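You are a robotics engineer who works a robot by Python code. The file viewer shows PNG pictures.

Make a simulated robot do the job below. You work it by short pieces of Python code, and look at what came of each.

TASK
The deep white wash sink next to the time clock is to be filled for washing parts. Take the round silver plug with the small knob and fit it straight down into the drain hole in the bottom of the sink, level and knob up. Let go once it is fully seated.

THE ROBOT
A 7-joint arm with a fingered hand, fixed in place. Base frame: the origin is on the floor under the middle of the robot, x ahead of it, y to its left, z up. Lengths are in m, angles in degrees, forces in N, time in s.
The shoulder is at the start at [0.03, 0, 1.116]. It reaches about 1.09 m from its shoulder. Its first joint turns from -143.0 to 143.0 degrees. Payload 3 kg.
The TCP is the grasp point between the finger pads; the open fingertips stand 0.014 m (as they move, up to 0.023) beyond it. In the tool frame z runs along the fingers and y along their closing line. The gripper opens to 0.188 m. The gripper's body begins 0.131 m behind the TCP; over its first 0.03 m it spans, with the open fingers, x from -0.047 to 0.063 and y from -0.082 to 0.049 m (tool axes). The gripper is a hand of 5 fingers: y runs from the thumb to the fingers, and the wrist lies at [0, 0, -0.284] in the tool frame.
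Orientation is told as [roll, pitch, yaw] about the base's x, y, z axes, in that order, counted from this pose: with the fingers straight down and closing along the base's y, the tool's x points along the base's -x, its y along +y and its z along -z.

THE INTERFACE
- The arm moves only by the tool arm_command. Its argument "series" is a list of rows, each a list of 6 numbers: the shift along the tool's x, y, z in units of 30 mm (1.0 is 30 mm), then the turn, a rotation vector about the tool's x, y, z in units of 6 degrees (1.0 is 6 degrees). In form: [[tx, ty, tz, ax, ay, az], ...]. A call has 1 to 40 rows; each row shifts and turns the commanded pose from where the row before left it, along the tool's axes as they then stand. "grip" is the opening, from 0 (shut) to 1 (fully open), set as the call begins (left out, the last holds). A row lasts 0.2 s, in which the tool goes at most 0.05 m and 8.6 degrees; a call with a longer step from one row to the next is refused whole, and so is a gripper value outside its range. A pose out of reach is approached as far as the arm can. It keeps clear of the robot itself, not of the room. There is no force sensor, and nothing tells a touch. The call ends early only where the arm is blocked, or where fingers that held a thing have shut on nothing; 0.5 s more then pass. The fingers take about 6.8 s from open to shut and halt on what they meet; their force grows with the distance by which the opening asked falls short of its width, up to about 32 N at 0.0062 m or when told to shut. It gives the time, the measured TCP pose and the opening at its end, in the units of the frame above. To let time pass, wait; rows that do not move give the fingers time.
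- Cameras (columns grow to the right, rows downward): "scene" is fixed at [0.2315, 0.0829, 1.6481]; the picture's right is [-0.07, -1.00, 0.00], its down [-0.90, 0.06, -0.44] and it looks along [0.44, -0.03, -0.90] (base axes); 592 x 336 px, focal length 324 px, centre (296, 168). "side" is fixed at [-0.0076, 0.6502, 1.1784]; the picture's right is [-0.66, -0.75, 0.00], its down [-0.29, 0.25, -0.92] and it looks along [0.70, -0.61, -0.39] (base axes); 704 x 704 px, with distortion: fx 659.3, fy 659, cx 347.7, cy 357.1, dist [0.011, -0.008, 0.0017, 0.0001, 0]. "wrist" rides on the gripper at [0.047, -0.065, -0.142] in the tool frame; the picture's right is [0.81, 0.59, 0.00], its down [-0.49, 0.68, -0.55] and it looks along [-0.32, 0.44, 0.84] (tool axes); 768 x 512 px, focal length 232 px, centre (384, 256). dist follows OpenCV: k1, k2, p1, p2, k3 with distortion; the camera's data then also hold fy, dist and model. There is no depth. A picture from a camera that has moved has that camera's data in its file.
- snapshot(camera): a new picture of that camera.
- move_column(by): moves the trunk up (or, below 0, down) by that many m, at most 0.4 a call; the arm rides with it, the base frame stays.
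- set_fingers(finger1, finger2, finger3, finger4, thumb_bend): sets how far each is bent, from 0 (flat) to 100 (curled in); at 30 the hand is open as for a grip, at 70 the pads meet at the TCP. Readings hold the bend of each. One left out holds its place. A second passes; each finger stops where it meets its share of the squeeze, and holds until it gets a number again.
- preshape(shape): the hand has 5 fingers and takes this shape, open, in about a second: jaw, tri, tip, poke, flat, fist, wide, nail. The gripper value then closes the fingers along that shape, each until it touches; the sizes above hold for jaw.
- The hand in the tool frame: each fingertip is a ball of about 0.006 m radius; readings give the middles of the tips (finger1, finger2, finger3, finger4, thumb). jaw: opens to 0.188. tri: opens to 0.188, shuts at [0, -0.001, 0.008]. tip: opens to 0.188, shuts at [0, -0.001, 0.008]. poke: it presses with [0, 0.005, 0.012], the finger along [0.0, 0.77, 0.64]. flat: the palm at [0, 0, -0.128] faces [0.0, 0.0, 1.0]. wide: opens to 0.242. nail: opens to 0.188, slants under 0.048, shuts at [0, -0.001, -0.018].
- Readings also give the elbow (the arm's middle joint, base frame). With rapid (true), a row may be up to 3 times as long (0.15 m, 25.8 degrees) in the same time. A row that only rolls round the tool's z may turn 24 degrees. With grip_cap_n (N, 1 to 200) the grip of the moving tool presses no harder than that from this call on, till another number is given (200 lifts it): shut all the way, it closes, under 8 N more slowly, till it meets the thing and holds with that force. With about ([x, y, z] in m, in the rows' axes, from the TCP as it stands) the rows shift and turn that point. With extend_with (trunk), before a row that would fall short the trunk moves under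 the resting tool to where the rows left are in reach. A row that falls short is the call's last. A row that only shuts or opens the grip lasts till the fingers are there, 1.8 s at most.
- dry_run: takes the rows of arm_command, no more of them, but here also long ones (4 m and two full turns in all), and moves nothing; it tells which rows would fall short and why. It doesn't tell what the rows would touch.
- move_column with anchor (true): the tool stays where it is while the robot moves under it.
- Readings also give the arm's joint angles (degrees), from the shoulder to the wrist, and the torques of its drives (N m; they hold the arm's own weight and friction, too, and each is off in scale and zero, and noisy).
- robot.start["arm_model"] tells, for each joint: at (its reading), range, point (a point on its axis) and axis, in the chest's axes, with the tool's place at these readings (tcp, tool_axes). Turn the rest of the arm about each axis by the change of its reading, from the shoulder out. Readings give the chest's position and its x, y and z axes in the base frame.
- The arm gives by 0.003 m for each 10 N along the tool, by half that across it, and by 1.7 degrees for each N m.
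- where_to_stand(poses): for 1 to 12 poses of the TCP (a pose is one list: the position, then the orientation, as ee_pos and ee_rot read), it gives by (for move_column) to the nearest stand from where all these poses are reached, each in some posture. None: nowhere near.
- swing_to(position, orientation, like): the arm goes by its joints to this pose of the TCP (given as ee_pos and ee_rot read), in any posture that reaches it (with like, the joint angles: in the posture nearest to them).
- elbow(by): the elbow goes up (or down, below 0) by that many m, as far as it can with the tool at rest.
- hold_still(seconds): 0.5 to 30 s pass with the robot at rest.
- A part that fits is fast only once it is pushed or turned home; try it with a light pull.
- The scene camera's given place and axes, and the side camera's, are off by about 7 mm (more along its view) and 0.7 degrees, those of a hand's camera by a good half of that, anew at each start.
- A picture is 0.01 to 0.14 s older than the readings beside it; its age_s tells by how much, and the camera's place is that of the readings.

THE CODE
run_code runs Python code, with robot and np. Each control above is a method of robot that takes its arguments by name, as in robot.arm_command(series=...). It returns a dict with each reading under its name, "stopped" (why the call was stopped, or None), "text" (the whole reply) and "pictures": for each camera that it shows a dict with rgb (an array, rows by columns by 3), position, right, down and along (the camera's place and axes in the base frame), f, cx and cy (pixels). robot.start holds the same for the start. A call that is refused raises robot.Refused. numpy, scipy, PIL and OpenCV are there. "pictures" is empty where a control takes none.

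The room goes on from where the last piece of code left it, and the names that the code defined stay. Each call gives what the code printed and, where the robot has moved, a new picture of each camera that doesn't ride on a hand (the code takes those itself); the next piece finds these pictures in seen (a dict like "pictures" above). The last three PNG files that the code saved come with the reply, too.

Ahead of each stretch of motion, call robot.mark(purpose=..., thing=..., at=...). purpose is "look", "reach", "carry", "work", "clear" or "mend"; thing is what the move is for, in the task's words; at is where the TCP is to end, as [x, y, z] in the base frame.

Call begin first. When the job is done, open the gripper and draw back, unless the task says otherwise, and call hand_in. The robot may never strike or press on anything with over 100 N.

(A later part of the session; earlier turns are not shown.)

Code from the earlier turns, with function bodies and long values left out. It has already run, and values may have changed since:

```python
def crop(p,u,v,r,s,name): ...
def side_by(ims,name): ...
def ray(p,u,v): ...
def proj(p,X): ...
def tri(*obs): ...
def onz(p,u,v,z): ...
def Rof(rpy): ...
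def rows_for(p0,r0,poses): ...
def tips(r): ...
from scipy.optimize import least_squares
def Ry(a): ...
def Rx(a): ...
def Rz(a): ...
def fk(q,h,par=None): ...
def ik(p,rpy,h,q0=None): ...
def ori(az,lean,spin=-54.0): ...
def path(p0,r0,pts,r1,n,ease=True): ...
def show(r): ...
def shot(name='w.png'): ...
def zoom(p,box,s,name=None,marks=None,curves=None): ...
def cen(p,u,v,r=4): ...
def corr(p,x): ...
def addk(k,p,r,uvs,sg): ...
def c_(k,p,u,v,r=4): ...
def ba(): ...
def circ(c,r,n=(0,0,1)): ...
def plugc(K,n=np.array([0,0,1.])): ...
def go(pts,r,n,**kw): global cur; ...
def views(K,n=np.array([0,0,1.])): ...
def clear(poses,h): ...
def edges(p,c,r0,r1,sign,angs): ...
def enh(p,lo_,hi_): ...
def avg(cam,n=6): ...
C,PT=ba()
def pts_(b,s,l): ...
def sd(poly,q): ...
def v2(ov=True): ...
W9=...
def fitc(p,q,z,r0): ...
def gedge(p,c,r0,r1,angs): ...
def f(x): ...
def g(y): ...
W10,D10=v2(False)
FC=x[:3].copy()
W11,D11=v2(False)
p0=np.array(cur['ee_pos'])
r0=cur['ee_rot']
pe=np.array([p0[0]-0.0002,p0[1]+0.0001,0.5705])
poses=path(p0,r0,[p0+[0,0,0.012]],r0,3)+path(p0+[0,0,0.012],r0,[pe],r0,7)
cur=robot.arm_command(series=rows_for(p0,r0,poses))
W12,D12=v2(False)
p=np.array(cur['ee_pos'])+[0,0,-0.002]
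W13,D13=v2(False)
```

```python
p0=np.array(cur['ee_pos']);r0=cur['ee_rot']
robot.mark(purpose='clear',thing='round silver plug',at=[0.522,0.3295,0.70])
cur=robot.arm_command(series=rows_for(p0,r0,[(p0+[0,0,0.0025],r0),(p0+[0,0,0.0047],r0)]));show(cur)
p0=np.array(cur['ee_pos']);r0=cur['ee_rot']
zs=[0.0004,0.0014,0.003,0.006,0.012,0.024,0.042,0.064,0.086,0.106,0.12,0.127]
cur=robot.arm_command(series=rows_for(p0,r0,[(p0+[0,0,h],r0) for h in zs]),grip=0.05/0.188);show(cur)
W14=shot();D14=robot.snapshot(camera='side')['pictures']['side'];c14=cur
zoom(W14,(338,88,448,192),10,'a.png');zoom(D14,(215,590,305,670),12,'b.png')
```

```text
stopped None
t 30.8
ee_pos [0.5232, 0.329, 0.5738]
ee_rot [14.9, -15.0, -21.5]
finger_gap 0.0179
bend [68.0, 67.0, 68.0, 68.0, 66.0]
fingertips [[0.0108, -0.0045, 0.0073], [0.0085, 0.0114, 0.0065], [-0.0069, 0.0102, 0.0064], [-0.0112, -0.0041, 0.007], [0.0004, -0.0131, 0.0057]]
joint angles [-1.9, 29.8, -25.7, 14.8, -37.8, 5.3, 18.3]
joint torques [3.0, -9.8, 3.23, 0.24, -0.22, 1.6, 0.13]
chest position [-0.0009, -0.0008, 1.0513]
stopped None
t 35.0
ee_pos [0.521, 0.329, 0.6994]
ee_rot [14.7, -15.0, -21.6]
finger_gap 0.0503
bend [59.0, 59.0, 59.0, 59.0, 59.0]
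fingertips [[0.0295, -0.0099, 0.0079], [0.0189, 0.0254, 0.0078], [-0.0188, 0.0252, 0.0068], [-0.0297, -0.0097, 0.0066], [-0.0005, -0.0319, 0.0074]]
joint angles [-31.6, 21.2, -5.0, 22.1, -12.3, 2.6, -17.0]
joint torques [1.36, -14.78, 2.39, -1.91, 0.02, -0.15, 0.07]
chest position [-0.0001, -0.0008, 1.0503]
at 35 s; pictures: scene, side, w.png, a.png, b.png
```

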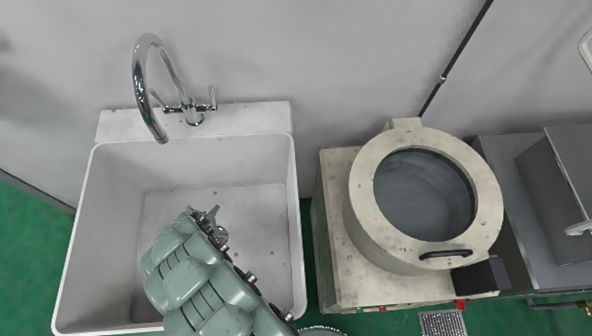

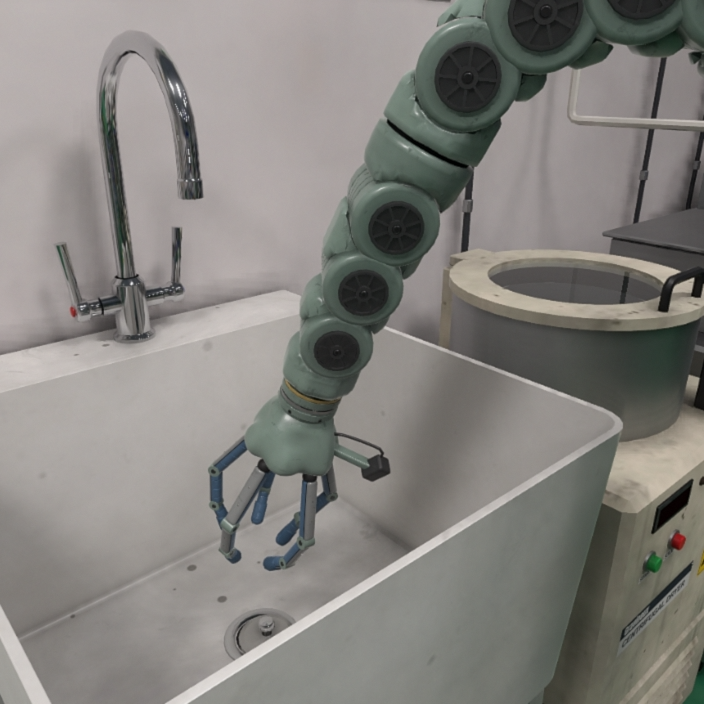

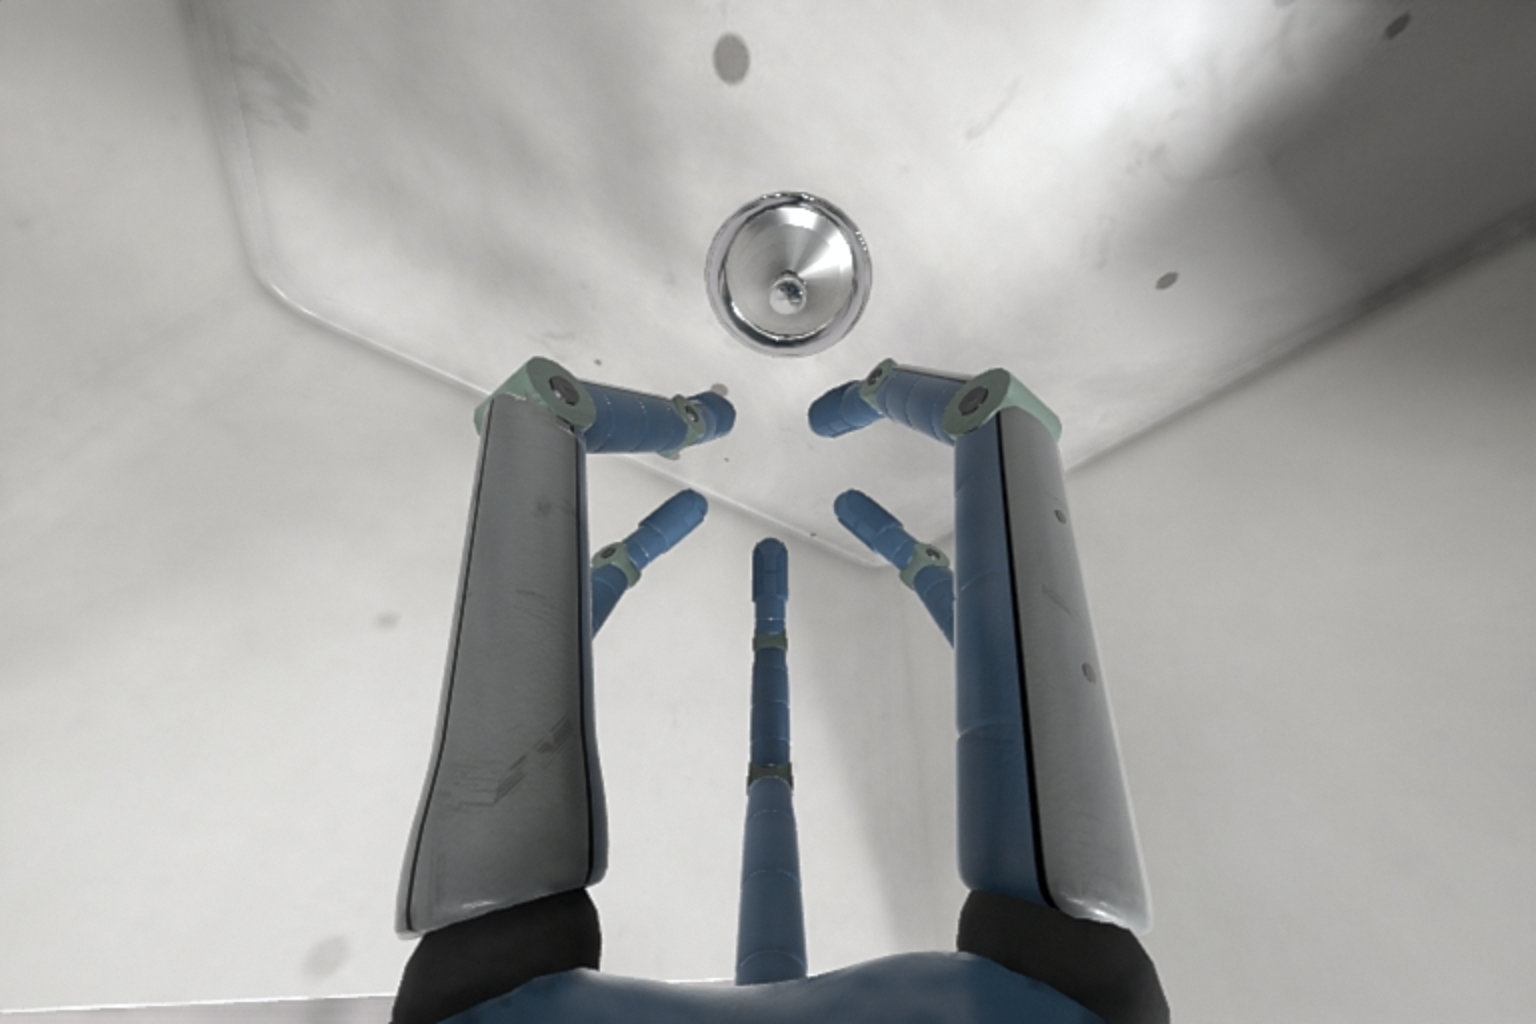

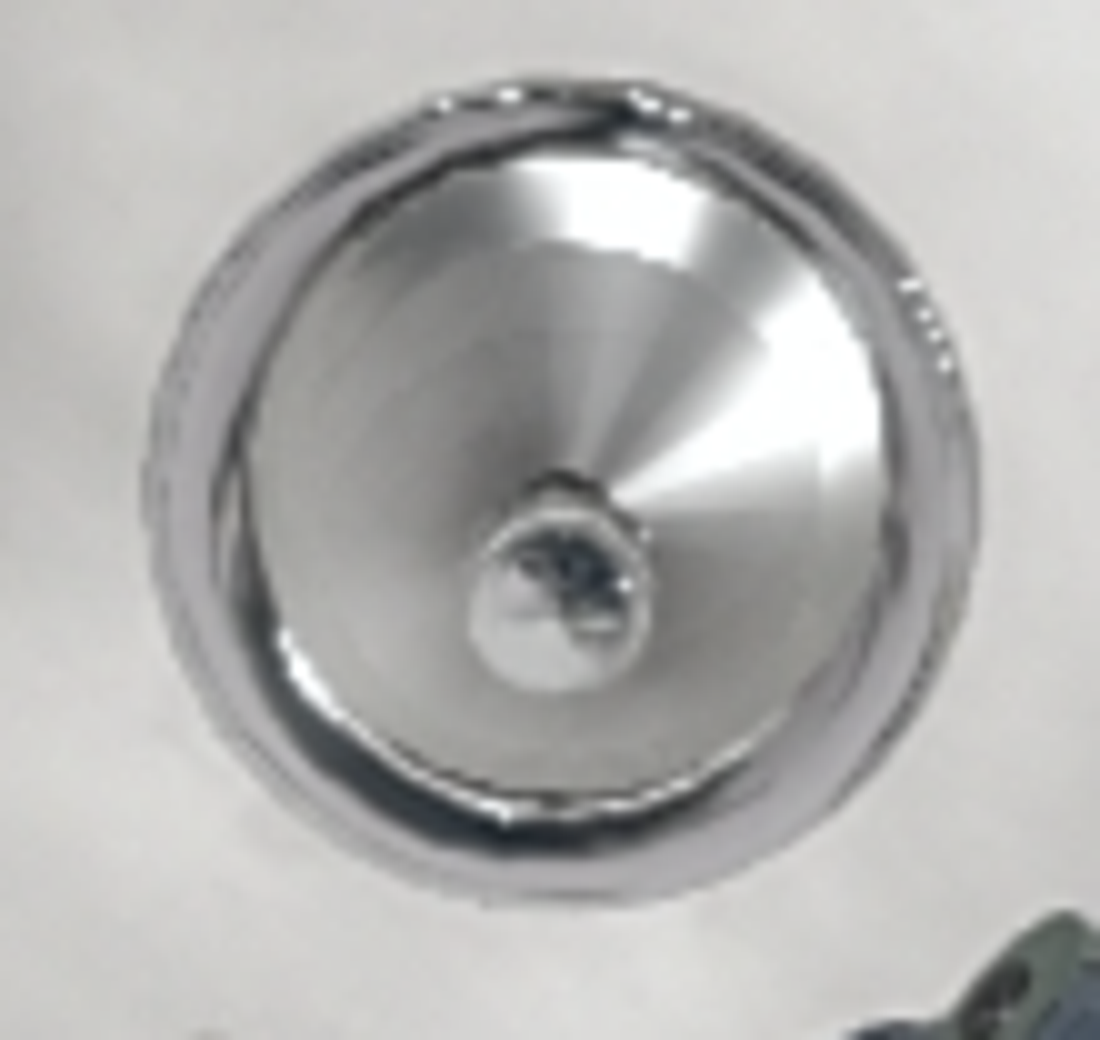

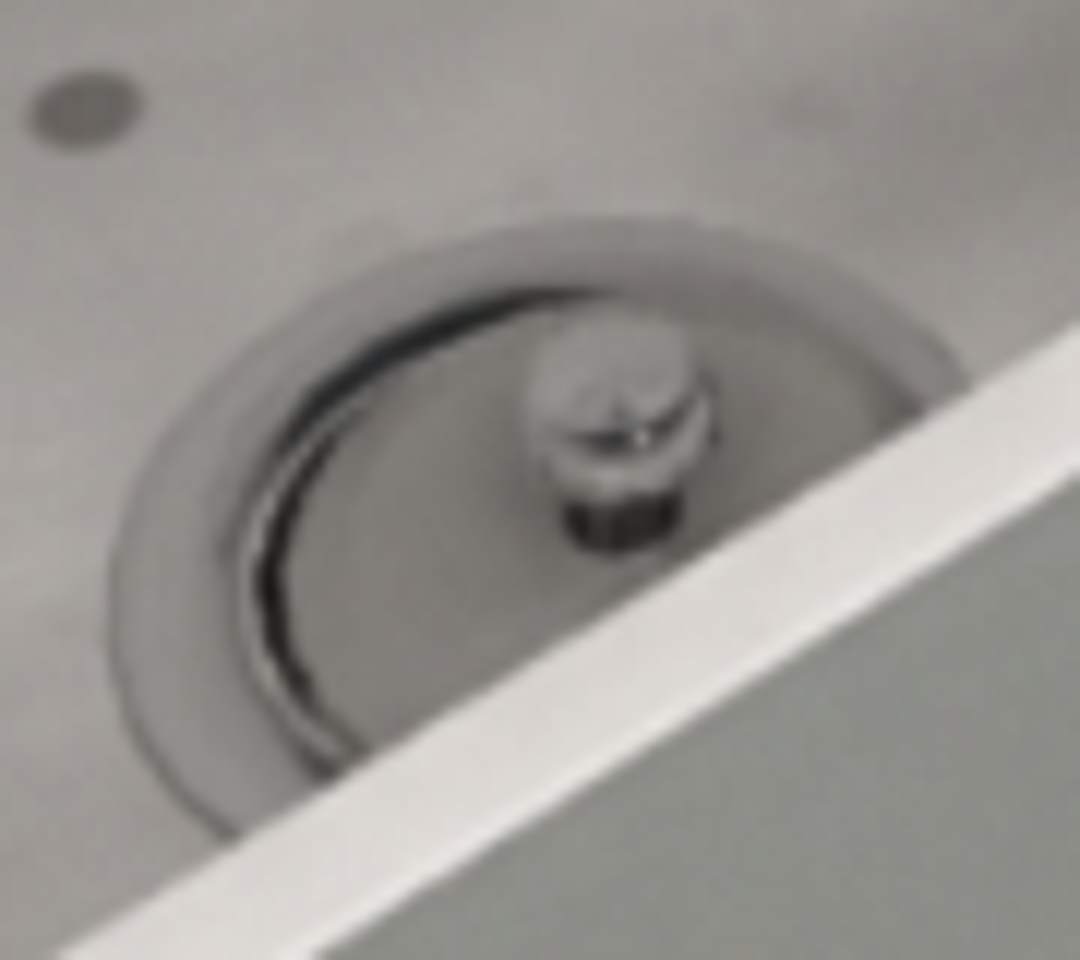

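```python
a=corr(W14,C[2]);b=corr(D14,C[1])
e=gedge(a,FC,0.041,0.052,np.arange(0,360,10))
r=least_squares(lambda y:sd(proj(a,circ([y[0],y[1],FC[2]],y[2])),e),[*FC[:2],0.0458],x_scale=0.001,loss='soft_l1');print('flange',r.x.round(4),FC.round(4));F14=r.x
rimw=pts_((338,88),10,[(247,470),(275,330),(360,215),(470,162),(580,152),(700,180),(810,255),(880,400),(880,540),(690,778),(550,800),(420,770),(290,635)])
kw=pts_((338,88),10,[(559,612)])[0];ks=pts_((215,590),12,[(615,372)])[0]
rims=pts_((215,590),12,[(288,590),(300,505),(340,430),(310,690),(365,750)])
def g(y):
    n=np.array([y[3],y[4],1.]);n/=np.linalg.norm(n)
    return np.r_[sd(proj(a,circ(y[:3],0.0336,n)),rimw)/0.5,(proj(a,y[:3]+0.022*n)-kw)/0.6,(proj(b,y[:3]+0.022*n)+y[5:7]*1000-ks)/0.6,sd(proj(b,circ(y[:3],0.0336,n))+y[5:7]*1000,rims)/0.7,y[5:7]*1000/1.0]
r=least_squares(g,[0.518,0.328,0.553,0,0,0,0],x_scale=0.001);print(r.x.round(4),r.fun.std(),np.sqrt(np.diag(np.linalg.inv(r.jac.T@r.jac))).round(4))
K2=r.x[:3]+0.022*np.array([r.x[3],r.x[4],1]);print(K2,tri((a,*kw),(b,*ks)))
for lean in (0,4):
    Gv=ori(33.8,lean);pp=path(cur['ee_pos'],cur['ee_rot'],[K2+[0,0,0.03]],Gv,12)+[(K2+[0,0,0.002],Gv),(np.array([0.526,0.333,0.572]),Gv)]
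    clear(pp,1.0503);print(robot.dry_run(series=rows_for(cur['ee_pos'],cur['ee_rot'],pp))['text'])
```

```text
flange [0.5243 0.3313 0.0461] [0.5245 0.3325 0.5489]
[ 0.5175  0.3272  0.5549 -0.0357 -0.0072 -0.0013  0.0021] 0.8497975518729078 [0.0005 0.0003 0.0011 0.0154 0.0184 0.0004 0.0006]
[0.51667724 0.32708928 0.57689169] (array([0.5183, 0.3282, 0.5737]), [0.0, 0.0])
tap 0.152 rim 0.189 [-36.8  34.1   2.    4.5   1.   19.9 -37.3] 2.0391738738726702e-07
every row is in reach
fingertips at the last pose, as now bent (base frame): [[0.496, 0.335, 0.565], [0.519, 0.365, 0.565], [0.555, 0.351, 0.566], [0.553, 0.314, 0.566], [0.517, 0.304, 0.565]]
tap 0.166 rim 0.189 [-37.3  32.1   2.4   8.4   0.8  15.4 -37.7] 1.2114409443546336e-07
every row is in reach
fingertips at the last pose, as now bent (base frame): [[0.497, 0.336, 0.564], [0.52, 0.366, 0.566], [0.555, 0.351, 0.568], [0.553, 0.315, 0.567], [0.518, 0.305, 0.564]]
at 35 s; pictures: scene, side
```

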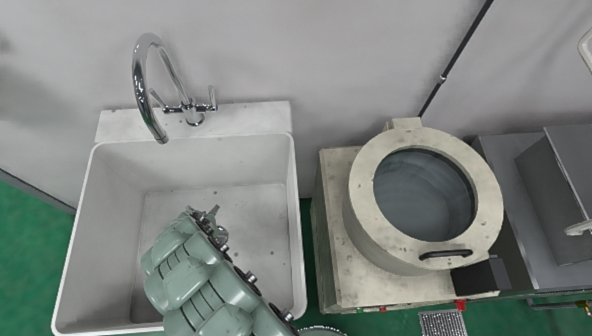

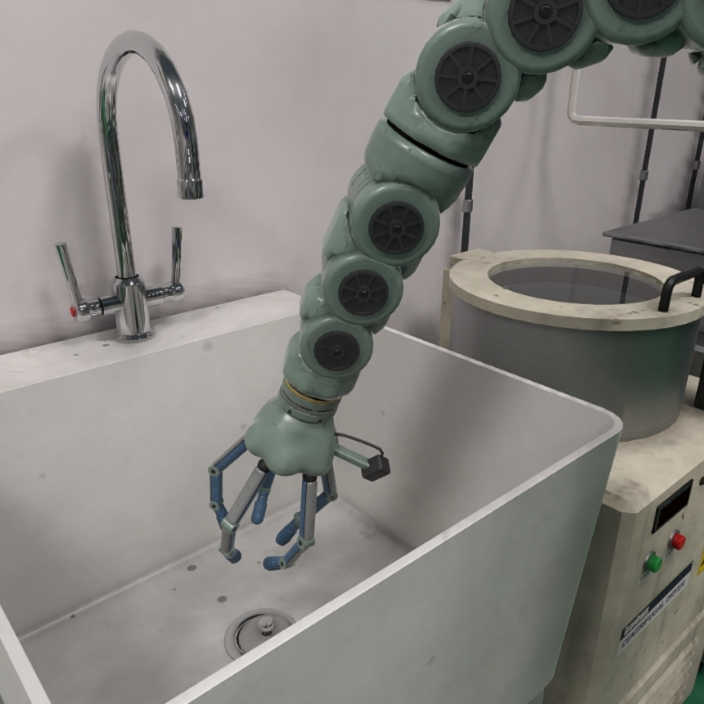

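```python
Gv=ori(33.8,0);K2=np.array([0.5181,0.3280,0.574]);pe=np.array([K2[0],K2[1],0.5768])
poses=path(cur['ee_pos'],cur['ee_rot'],[pe+[0,0,0.025]],Gv,11)+[(pe+[0,0,h],Gv) for h in (0.019,0.013,0.007,0.0025,0)]
robot.mark(purpose='mend',thing='round silver plug',at=[float(a) for a in pe])
cur=robot.arm_command(series=rows_for(cur['ee_pos'],cur['ee_rot'],poses),grip=0.035/0.188);show(cur)
def v3(Kx=None):
    Wn=shot('/tmp/w.png');Dn=robot.snapshot(camera='side')['pictures']['side'];a=corr(Wn,C[2]);b=corr(Dn,C[1])
    cs=[] if Kx is None else [circ(Kx,0.008),circ(Kx-[0,0,0.022],0.0336),circ(FC,0.0458)]
    zoom(a,(315,160,455,290),8,'a.png',None,[proj(a,c) for c in cs]);zoom(b,(215,580,305,670),12,'b.png')
    print(tips(cur).mean(0));return Wn,Dn
W15,D15=v3(K2);c15=cur
```

```text
stopped None
t 38.7
ee_pos [0.5184, 0.3282, 0.5792]
ee_rot [-0.1, 0.2, -20.0]
finger_gap 0.0342
bend [63.0, 63.0, 63.0, 63.0, 63.0]
fingertips [[0.0216, -0.007, 0.008], [0.014, 0.0181, 0.0082], [-0.0138, 0.019, 0.0067], [-0.0217, -0.0069, 0.0068], [-0.0002, -0.0237, 0.0074]]
joint angles [-38.4, 32.9, 3.0, 6.3, 1.2, 18.8, -38.3]
joint torques [1.63, -16.16, 2.13, -3.29, 0.11, 0.23, 0.15]
chest position [-0.0001, -0.0008, 1.0504]
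[0.51835582 0.32809588 0.57178016]
at 39 s; pictures: scene, side, w.png, a.png, b.png
```

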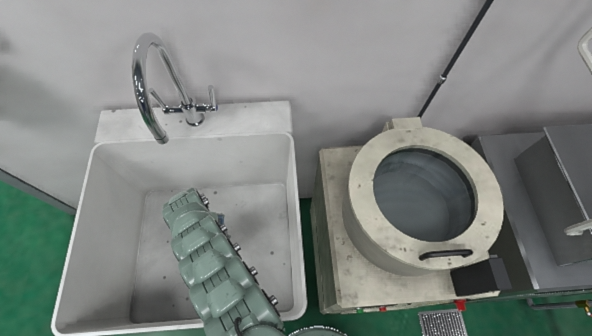

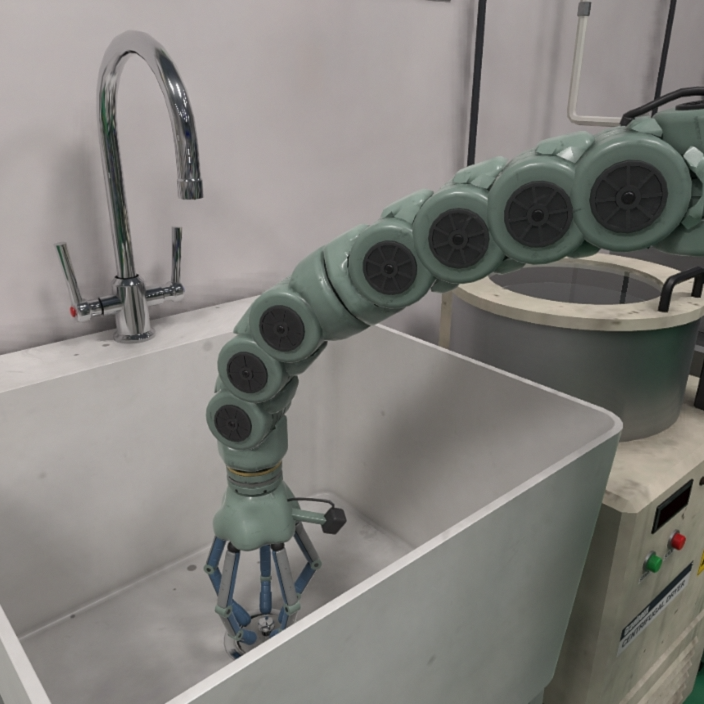

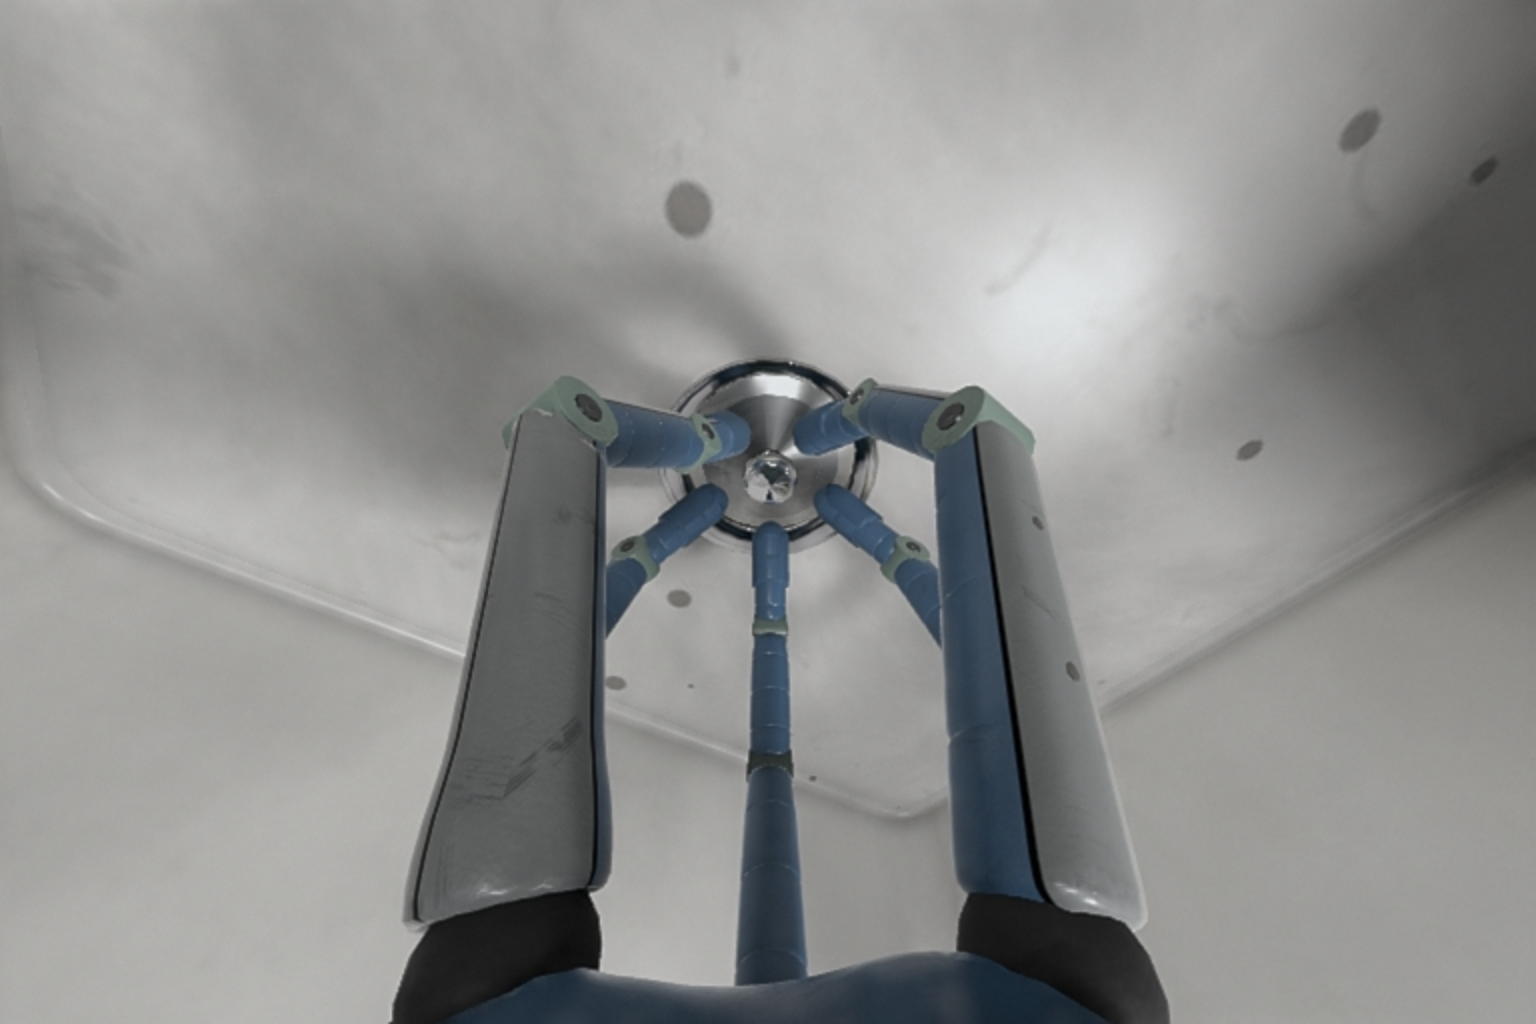

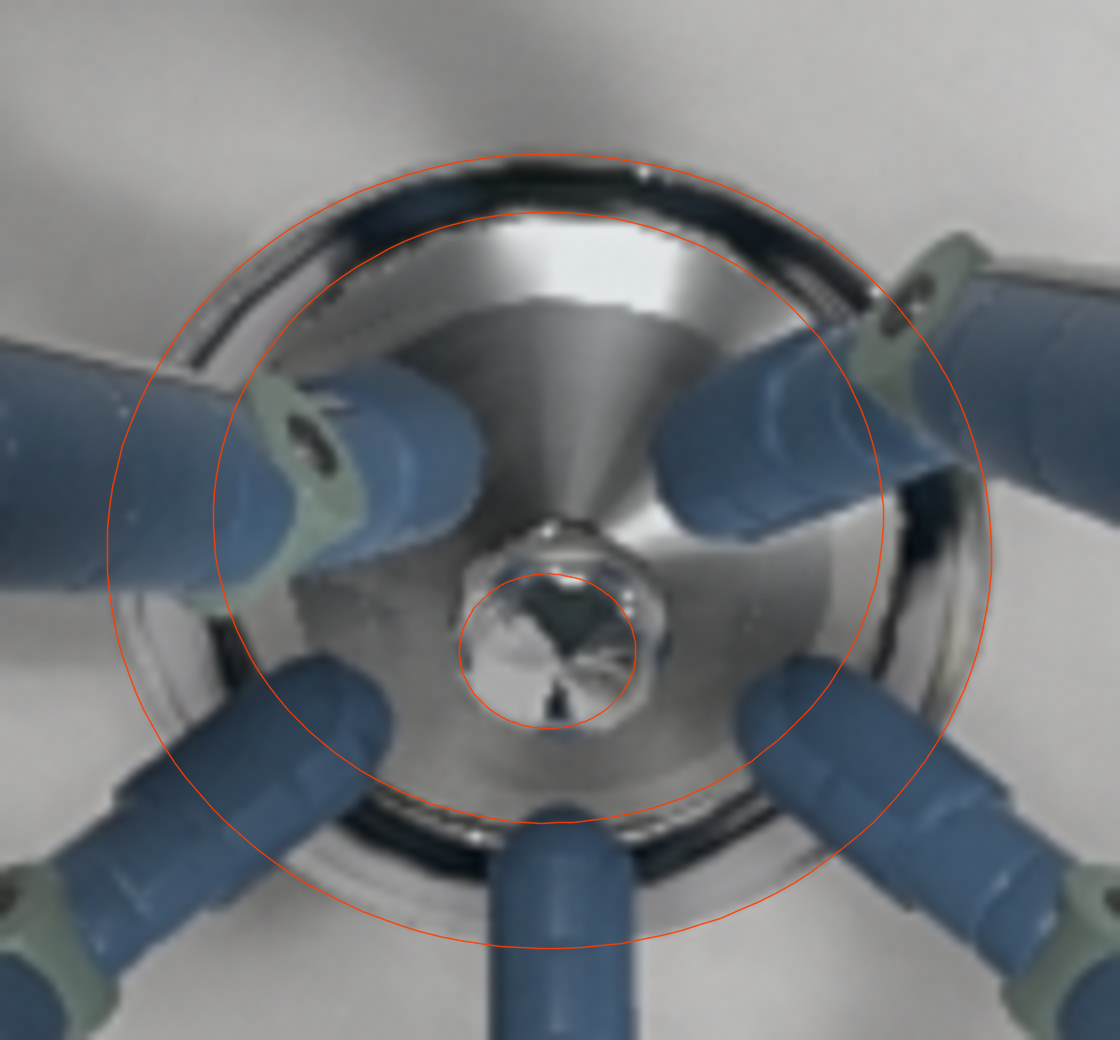

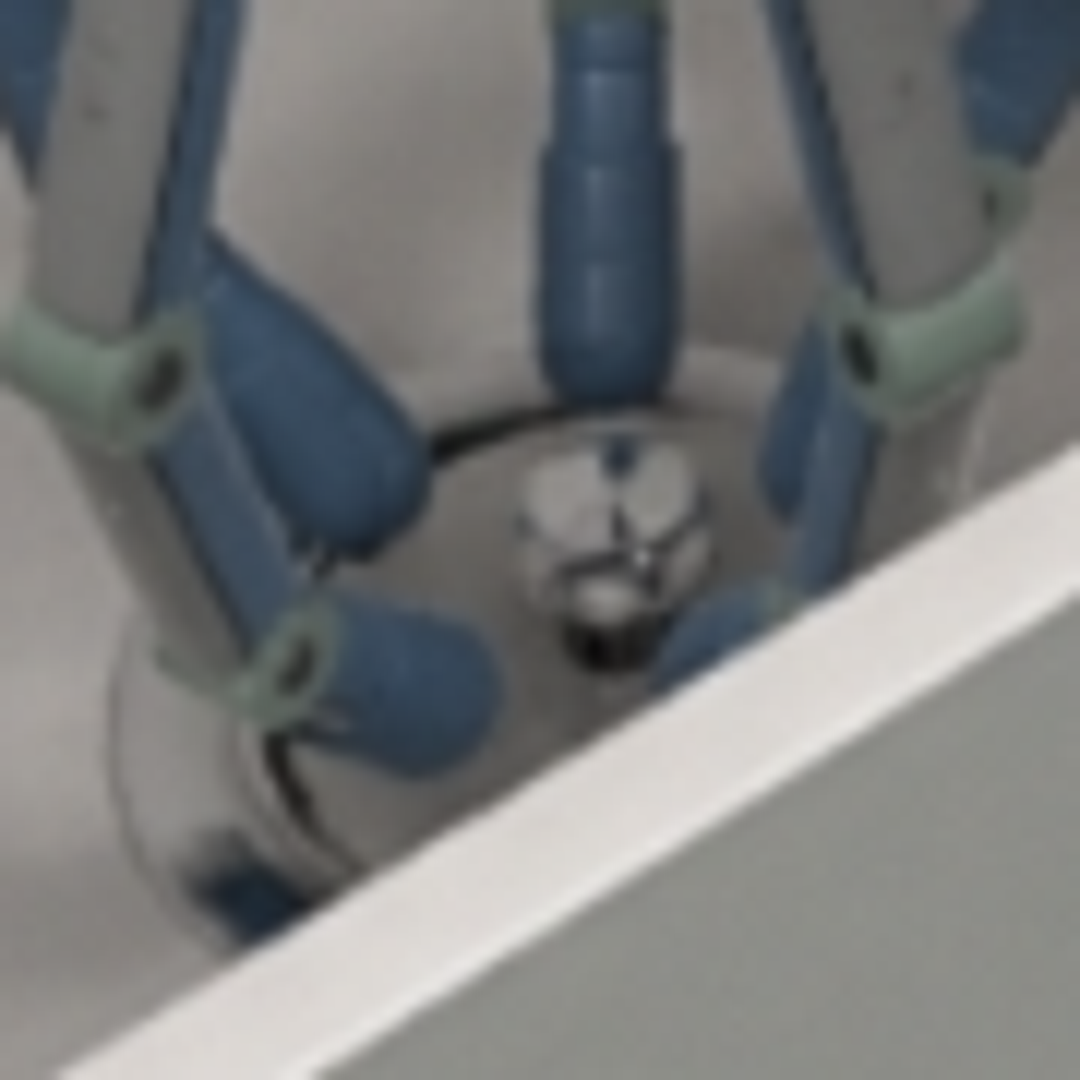

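```python
p=np.array(cur['ee_pos'])+[-0.0003,-0.0002,-0.0027]
robot.mark(purpose='mend',thing='round silver plug',at=[float(a) for a in p])
cur=robot.arm_command(series=rows_for(cur['ee_pos'],cur['ee_rot'],[(p,cur['ee_rot'])])+[[0]*6]*7,grip=0,grip_cap_n=7.5);show(cur)
W16,D16=v3();c16=cur
```

```text
stopped None
t 40.3
ee_pos [0.5189, 0.3287, 0.577]
ee_rot [-0.1, 0.2, -20.0]
finger_gap 0.0179
bend [67.0, 67.0, 67.0, 67.0, 66.0]
fingertips [[0.0129, -0.004, 0.0079], [0.0086, 0.0112, 0.0066], [-0.008, 0.0111, 0.007], [-0.0143, -0.0041, 0.0072], [0.0005, -0.0153, 0.0067]]
joint angles [-38.3, 33.1, 3.0, 6.0, 1.2, 18.9, -38.3]
joint torques [2.02, -16.75, 2.08, -3.52, 0.12, -0.04, 0.12]
chest position [-0.0001, -0.0008, 1.0503]
[0.51885369 0.32846959 0.56992023]
at 40 s; pictures: scene, side, w.png, a.png, b.png
```

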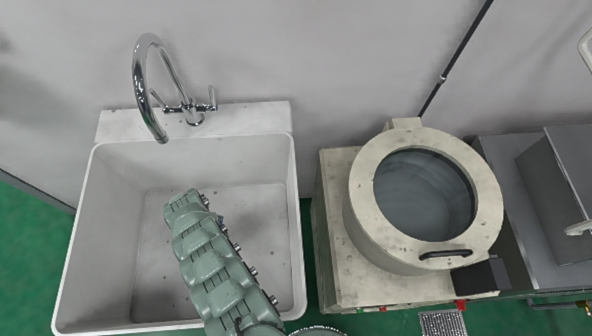

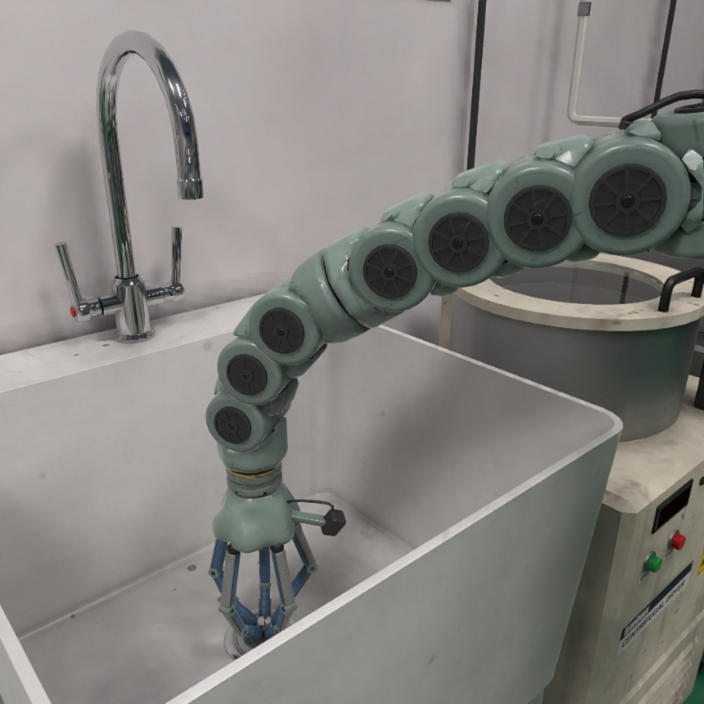

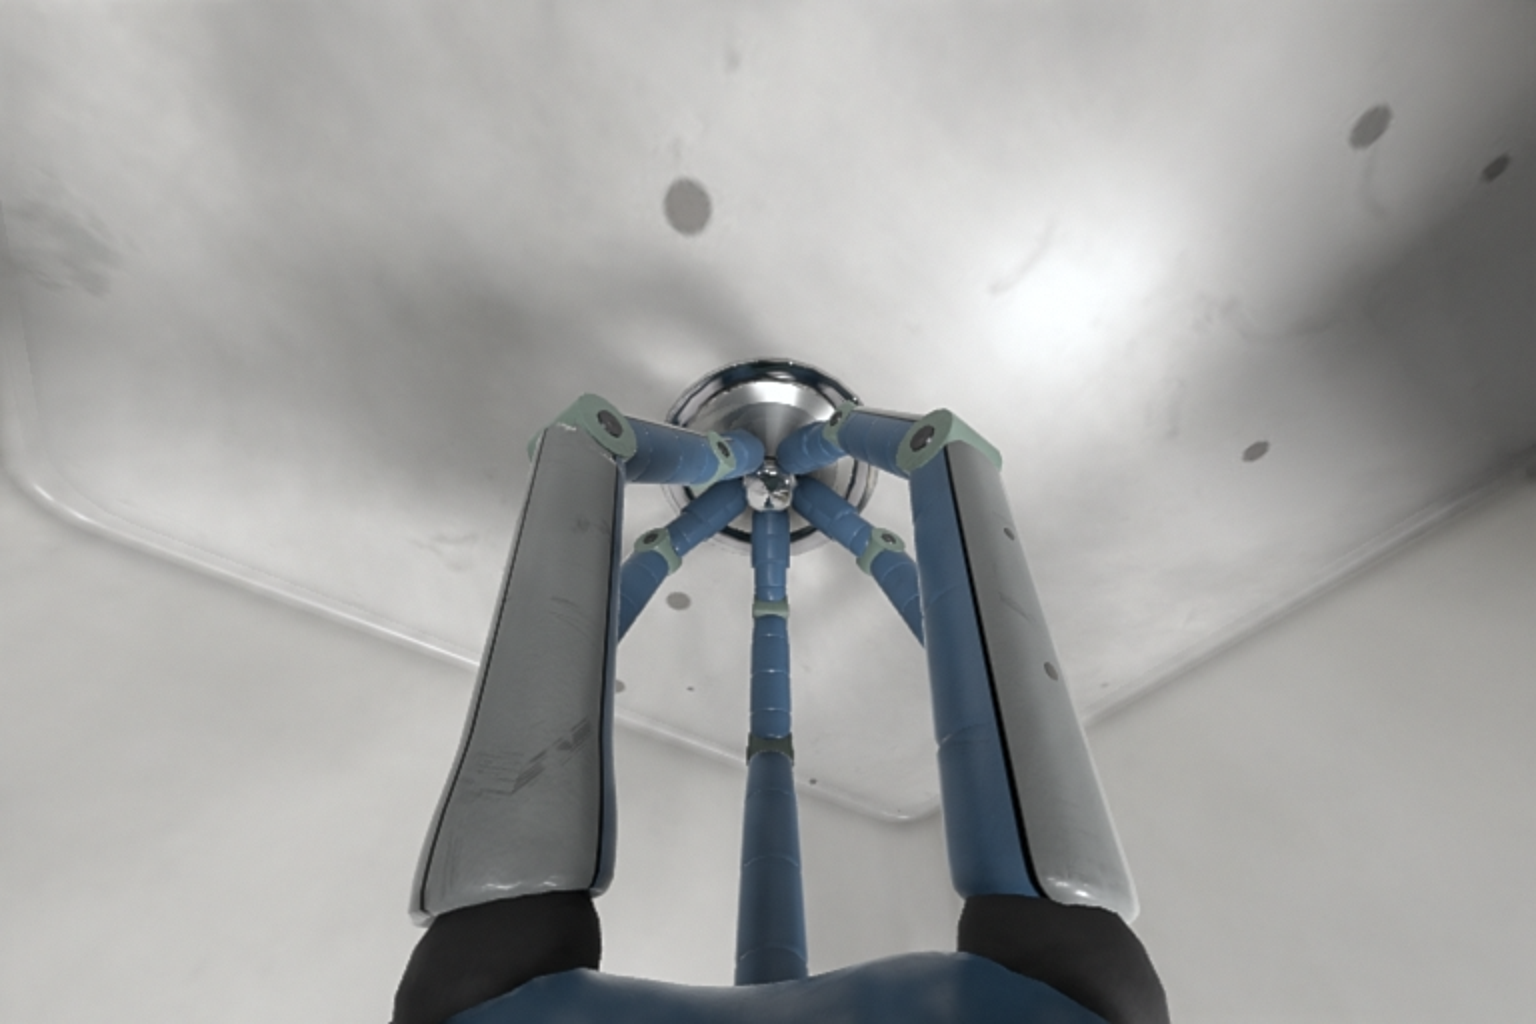

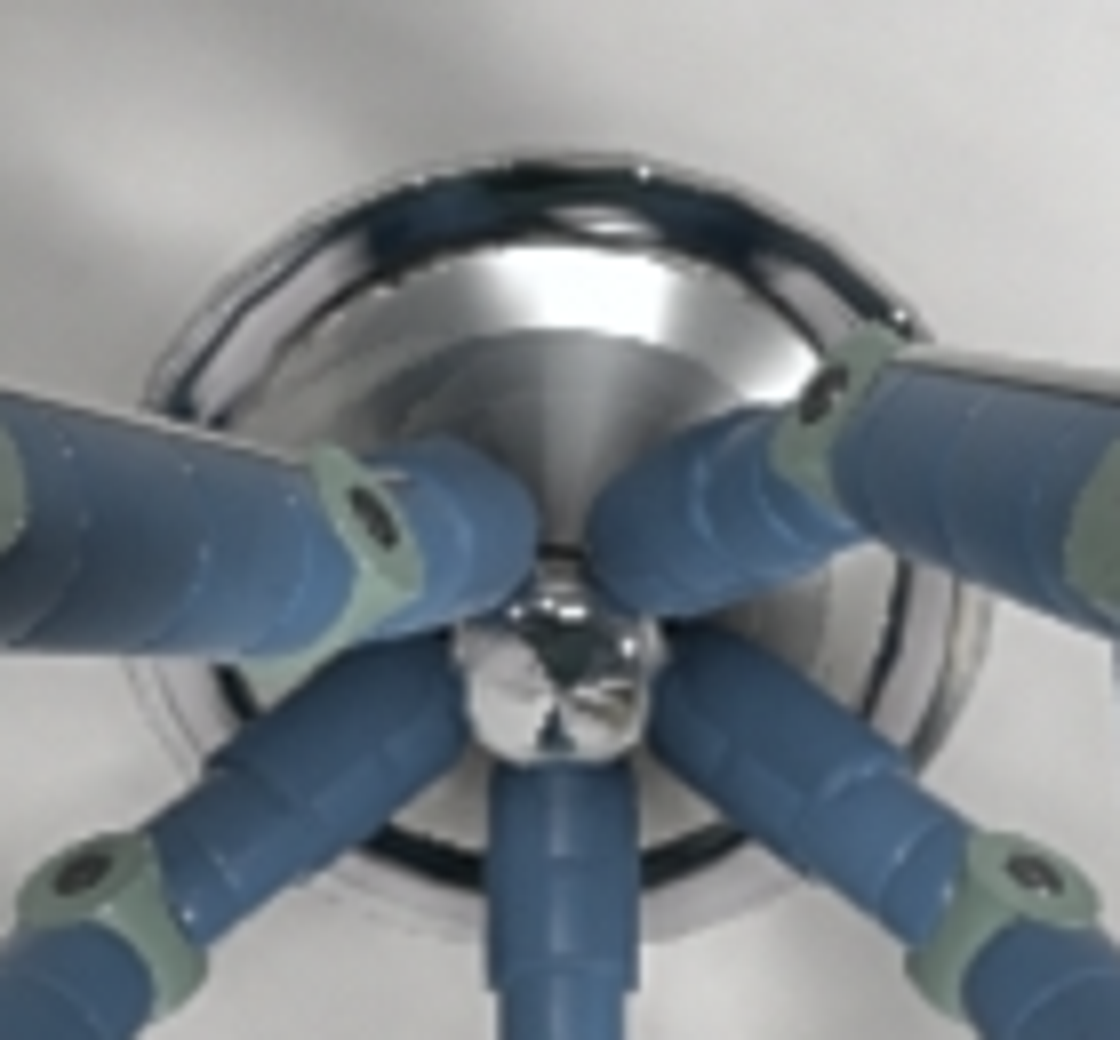

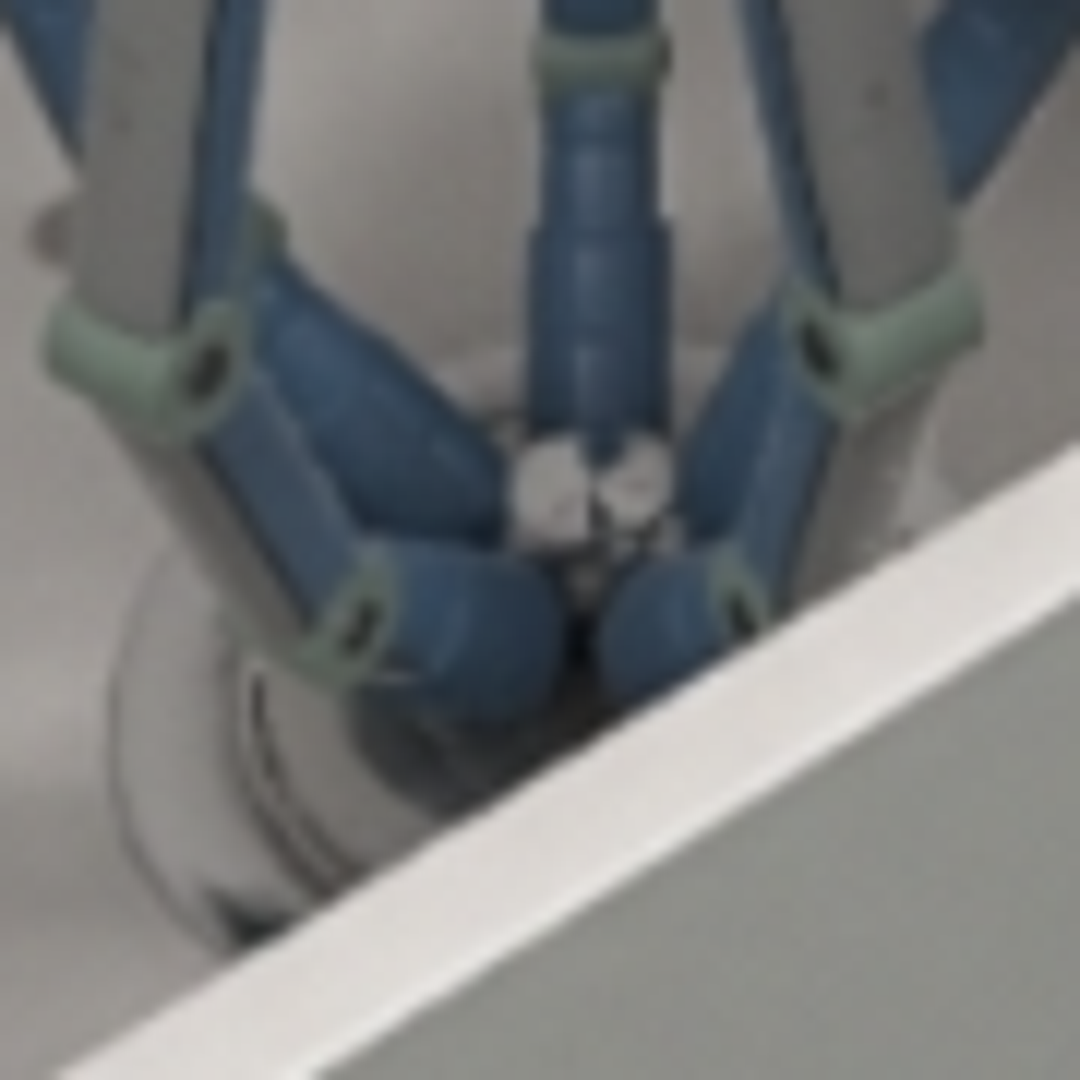

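```python
a=corr(W16,C[2])
fl=pts_((315,160),8,[(140,400),(200,310),(300,222),(420,167),(560,148),(700,172),(830,238),(930,335),(990,620),(965,710),(920,785),(760,912),(660,944),(460,944),(350,908),(190,775),(130,670)])
rw=pts_((315,160),8,[(240,410),(320,318),(420,262),(550,243),(680,262),(780,322),(895,570),(885,650),(730,822),(650,853),(480,857),(400,826)])
def offs(a,fl,rw):
    F=least_squares(lambda y:sd(proj(a,circ([y[0],y[1],FC[2]],y[2])),fl),[*FC[:2],0.0458],x_scale=0.001).x
    Q=least_squares(lambda y:sd(proj(a,circ([y[0],y[1],FC[2]+0.0037],y[2])),rw),[*FC[:2],0.0336],x_scale=0.001).x
    print(F.round(4),Q.round(4),'offset',(F-Q)[:2].round(4));return (F-Q)[:2]
o=offs(a,fl,rw)
if 0.004<np.linalg.norm(o)<0.007:
    p0=np.array(cur['ee_pos']);r0=cur['ee_rot'];o3=np.r_[o,0]
    poses=[(p0+o3*s+[0,0,h],r0) for s,h in ((0,.003),(.25,.006),(.75,.007),(1,.006),(1,.004),(1,.002),(1,0),(1,-.0012))]
    robot.mark(purpose='mend',thing='round silver plug',at=[float(v) for v in poses[-1][0]])
    cur=robot.arm_command(series=rows_for(p0,r0,poses),grip=0,grip_cap_n=14);show(cur)
    W17,D17=v3();c17=cur
```

```text
[0.5251 0.3329 0.0455] [0.5219 0.3302 0.0344] offset [0.0032 0.0026]
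stopped None
t 42.1
ee_pos [0.5228, 0.3313, 0.5744]
ee_rot [-0.2, 0.2, -20.0]
finger_gap 0.0184
bend [67.0, 68.0, 67.0, 67.0, 66.0]
fingertips [[0.0132, -0.004, 0.0069], [0.0068, 0.0097, 0.0073], [-0.0074, 0.0101, 0.0074], [-0.0126, -0.004, 0.007], [0.0006, -0.0142, 0.0072]]
joint angles [-38.1, 33.7, 2.8, 5.0, 1.3, 19.7, -38.2]
joint torques [1.29, -11.37, 0.51, -0.46, 0.46, -0.09, 0.16]
chest position [-0.0003, -0.001, 1.0504]
[0.52249104 0.33087505 0.56724218]
at 42 s; pictures: scene, side, w.png, a.png, b.png
```

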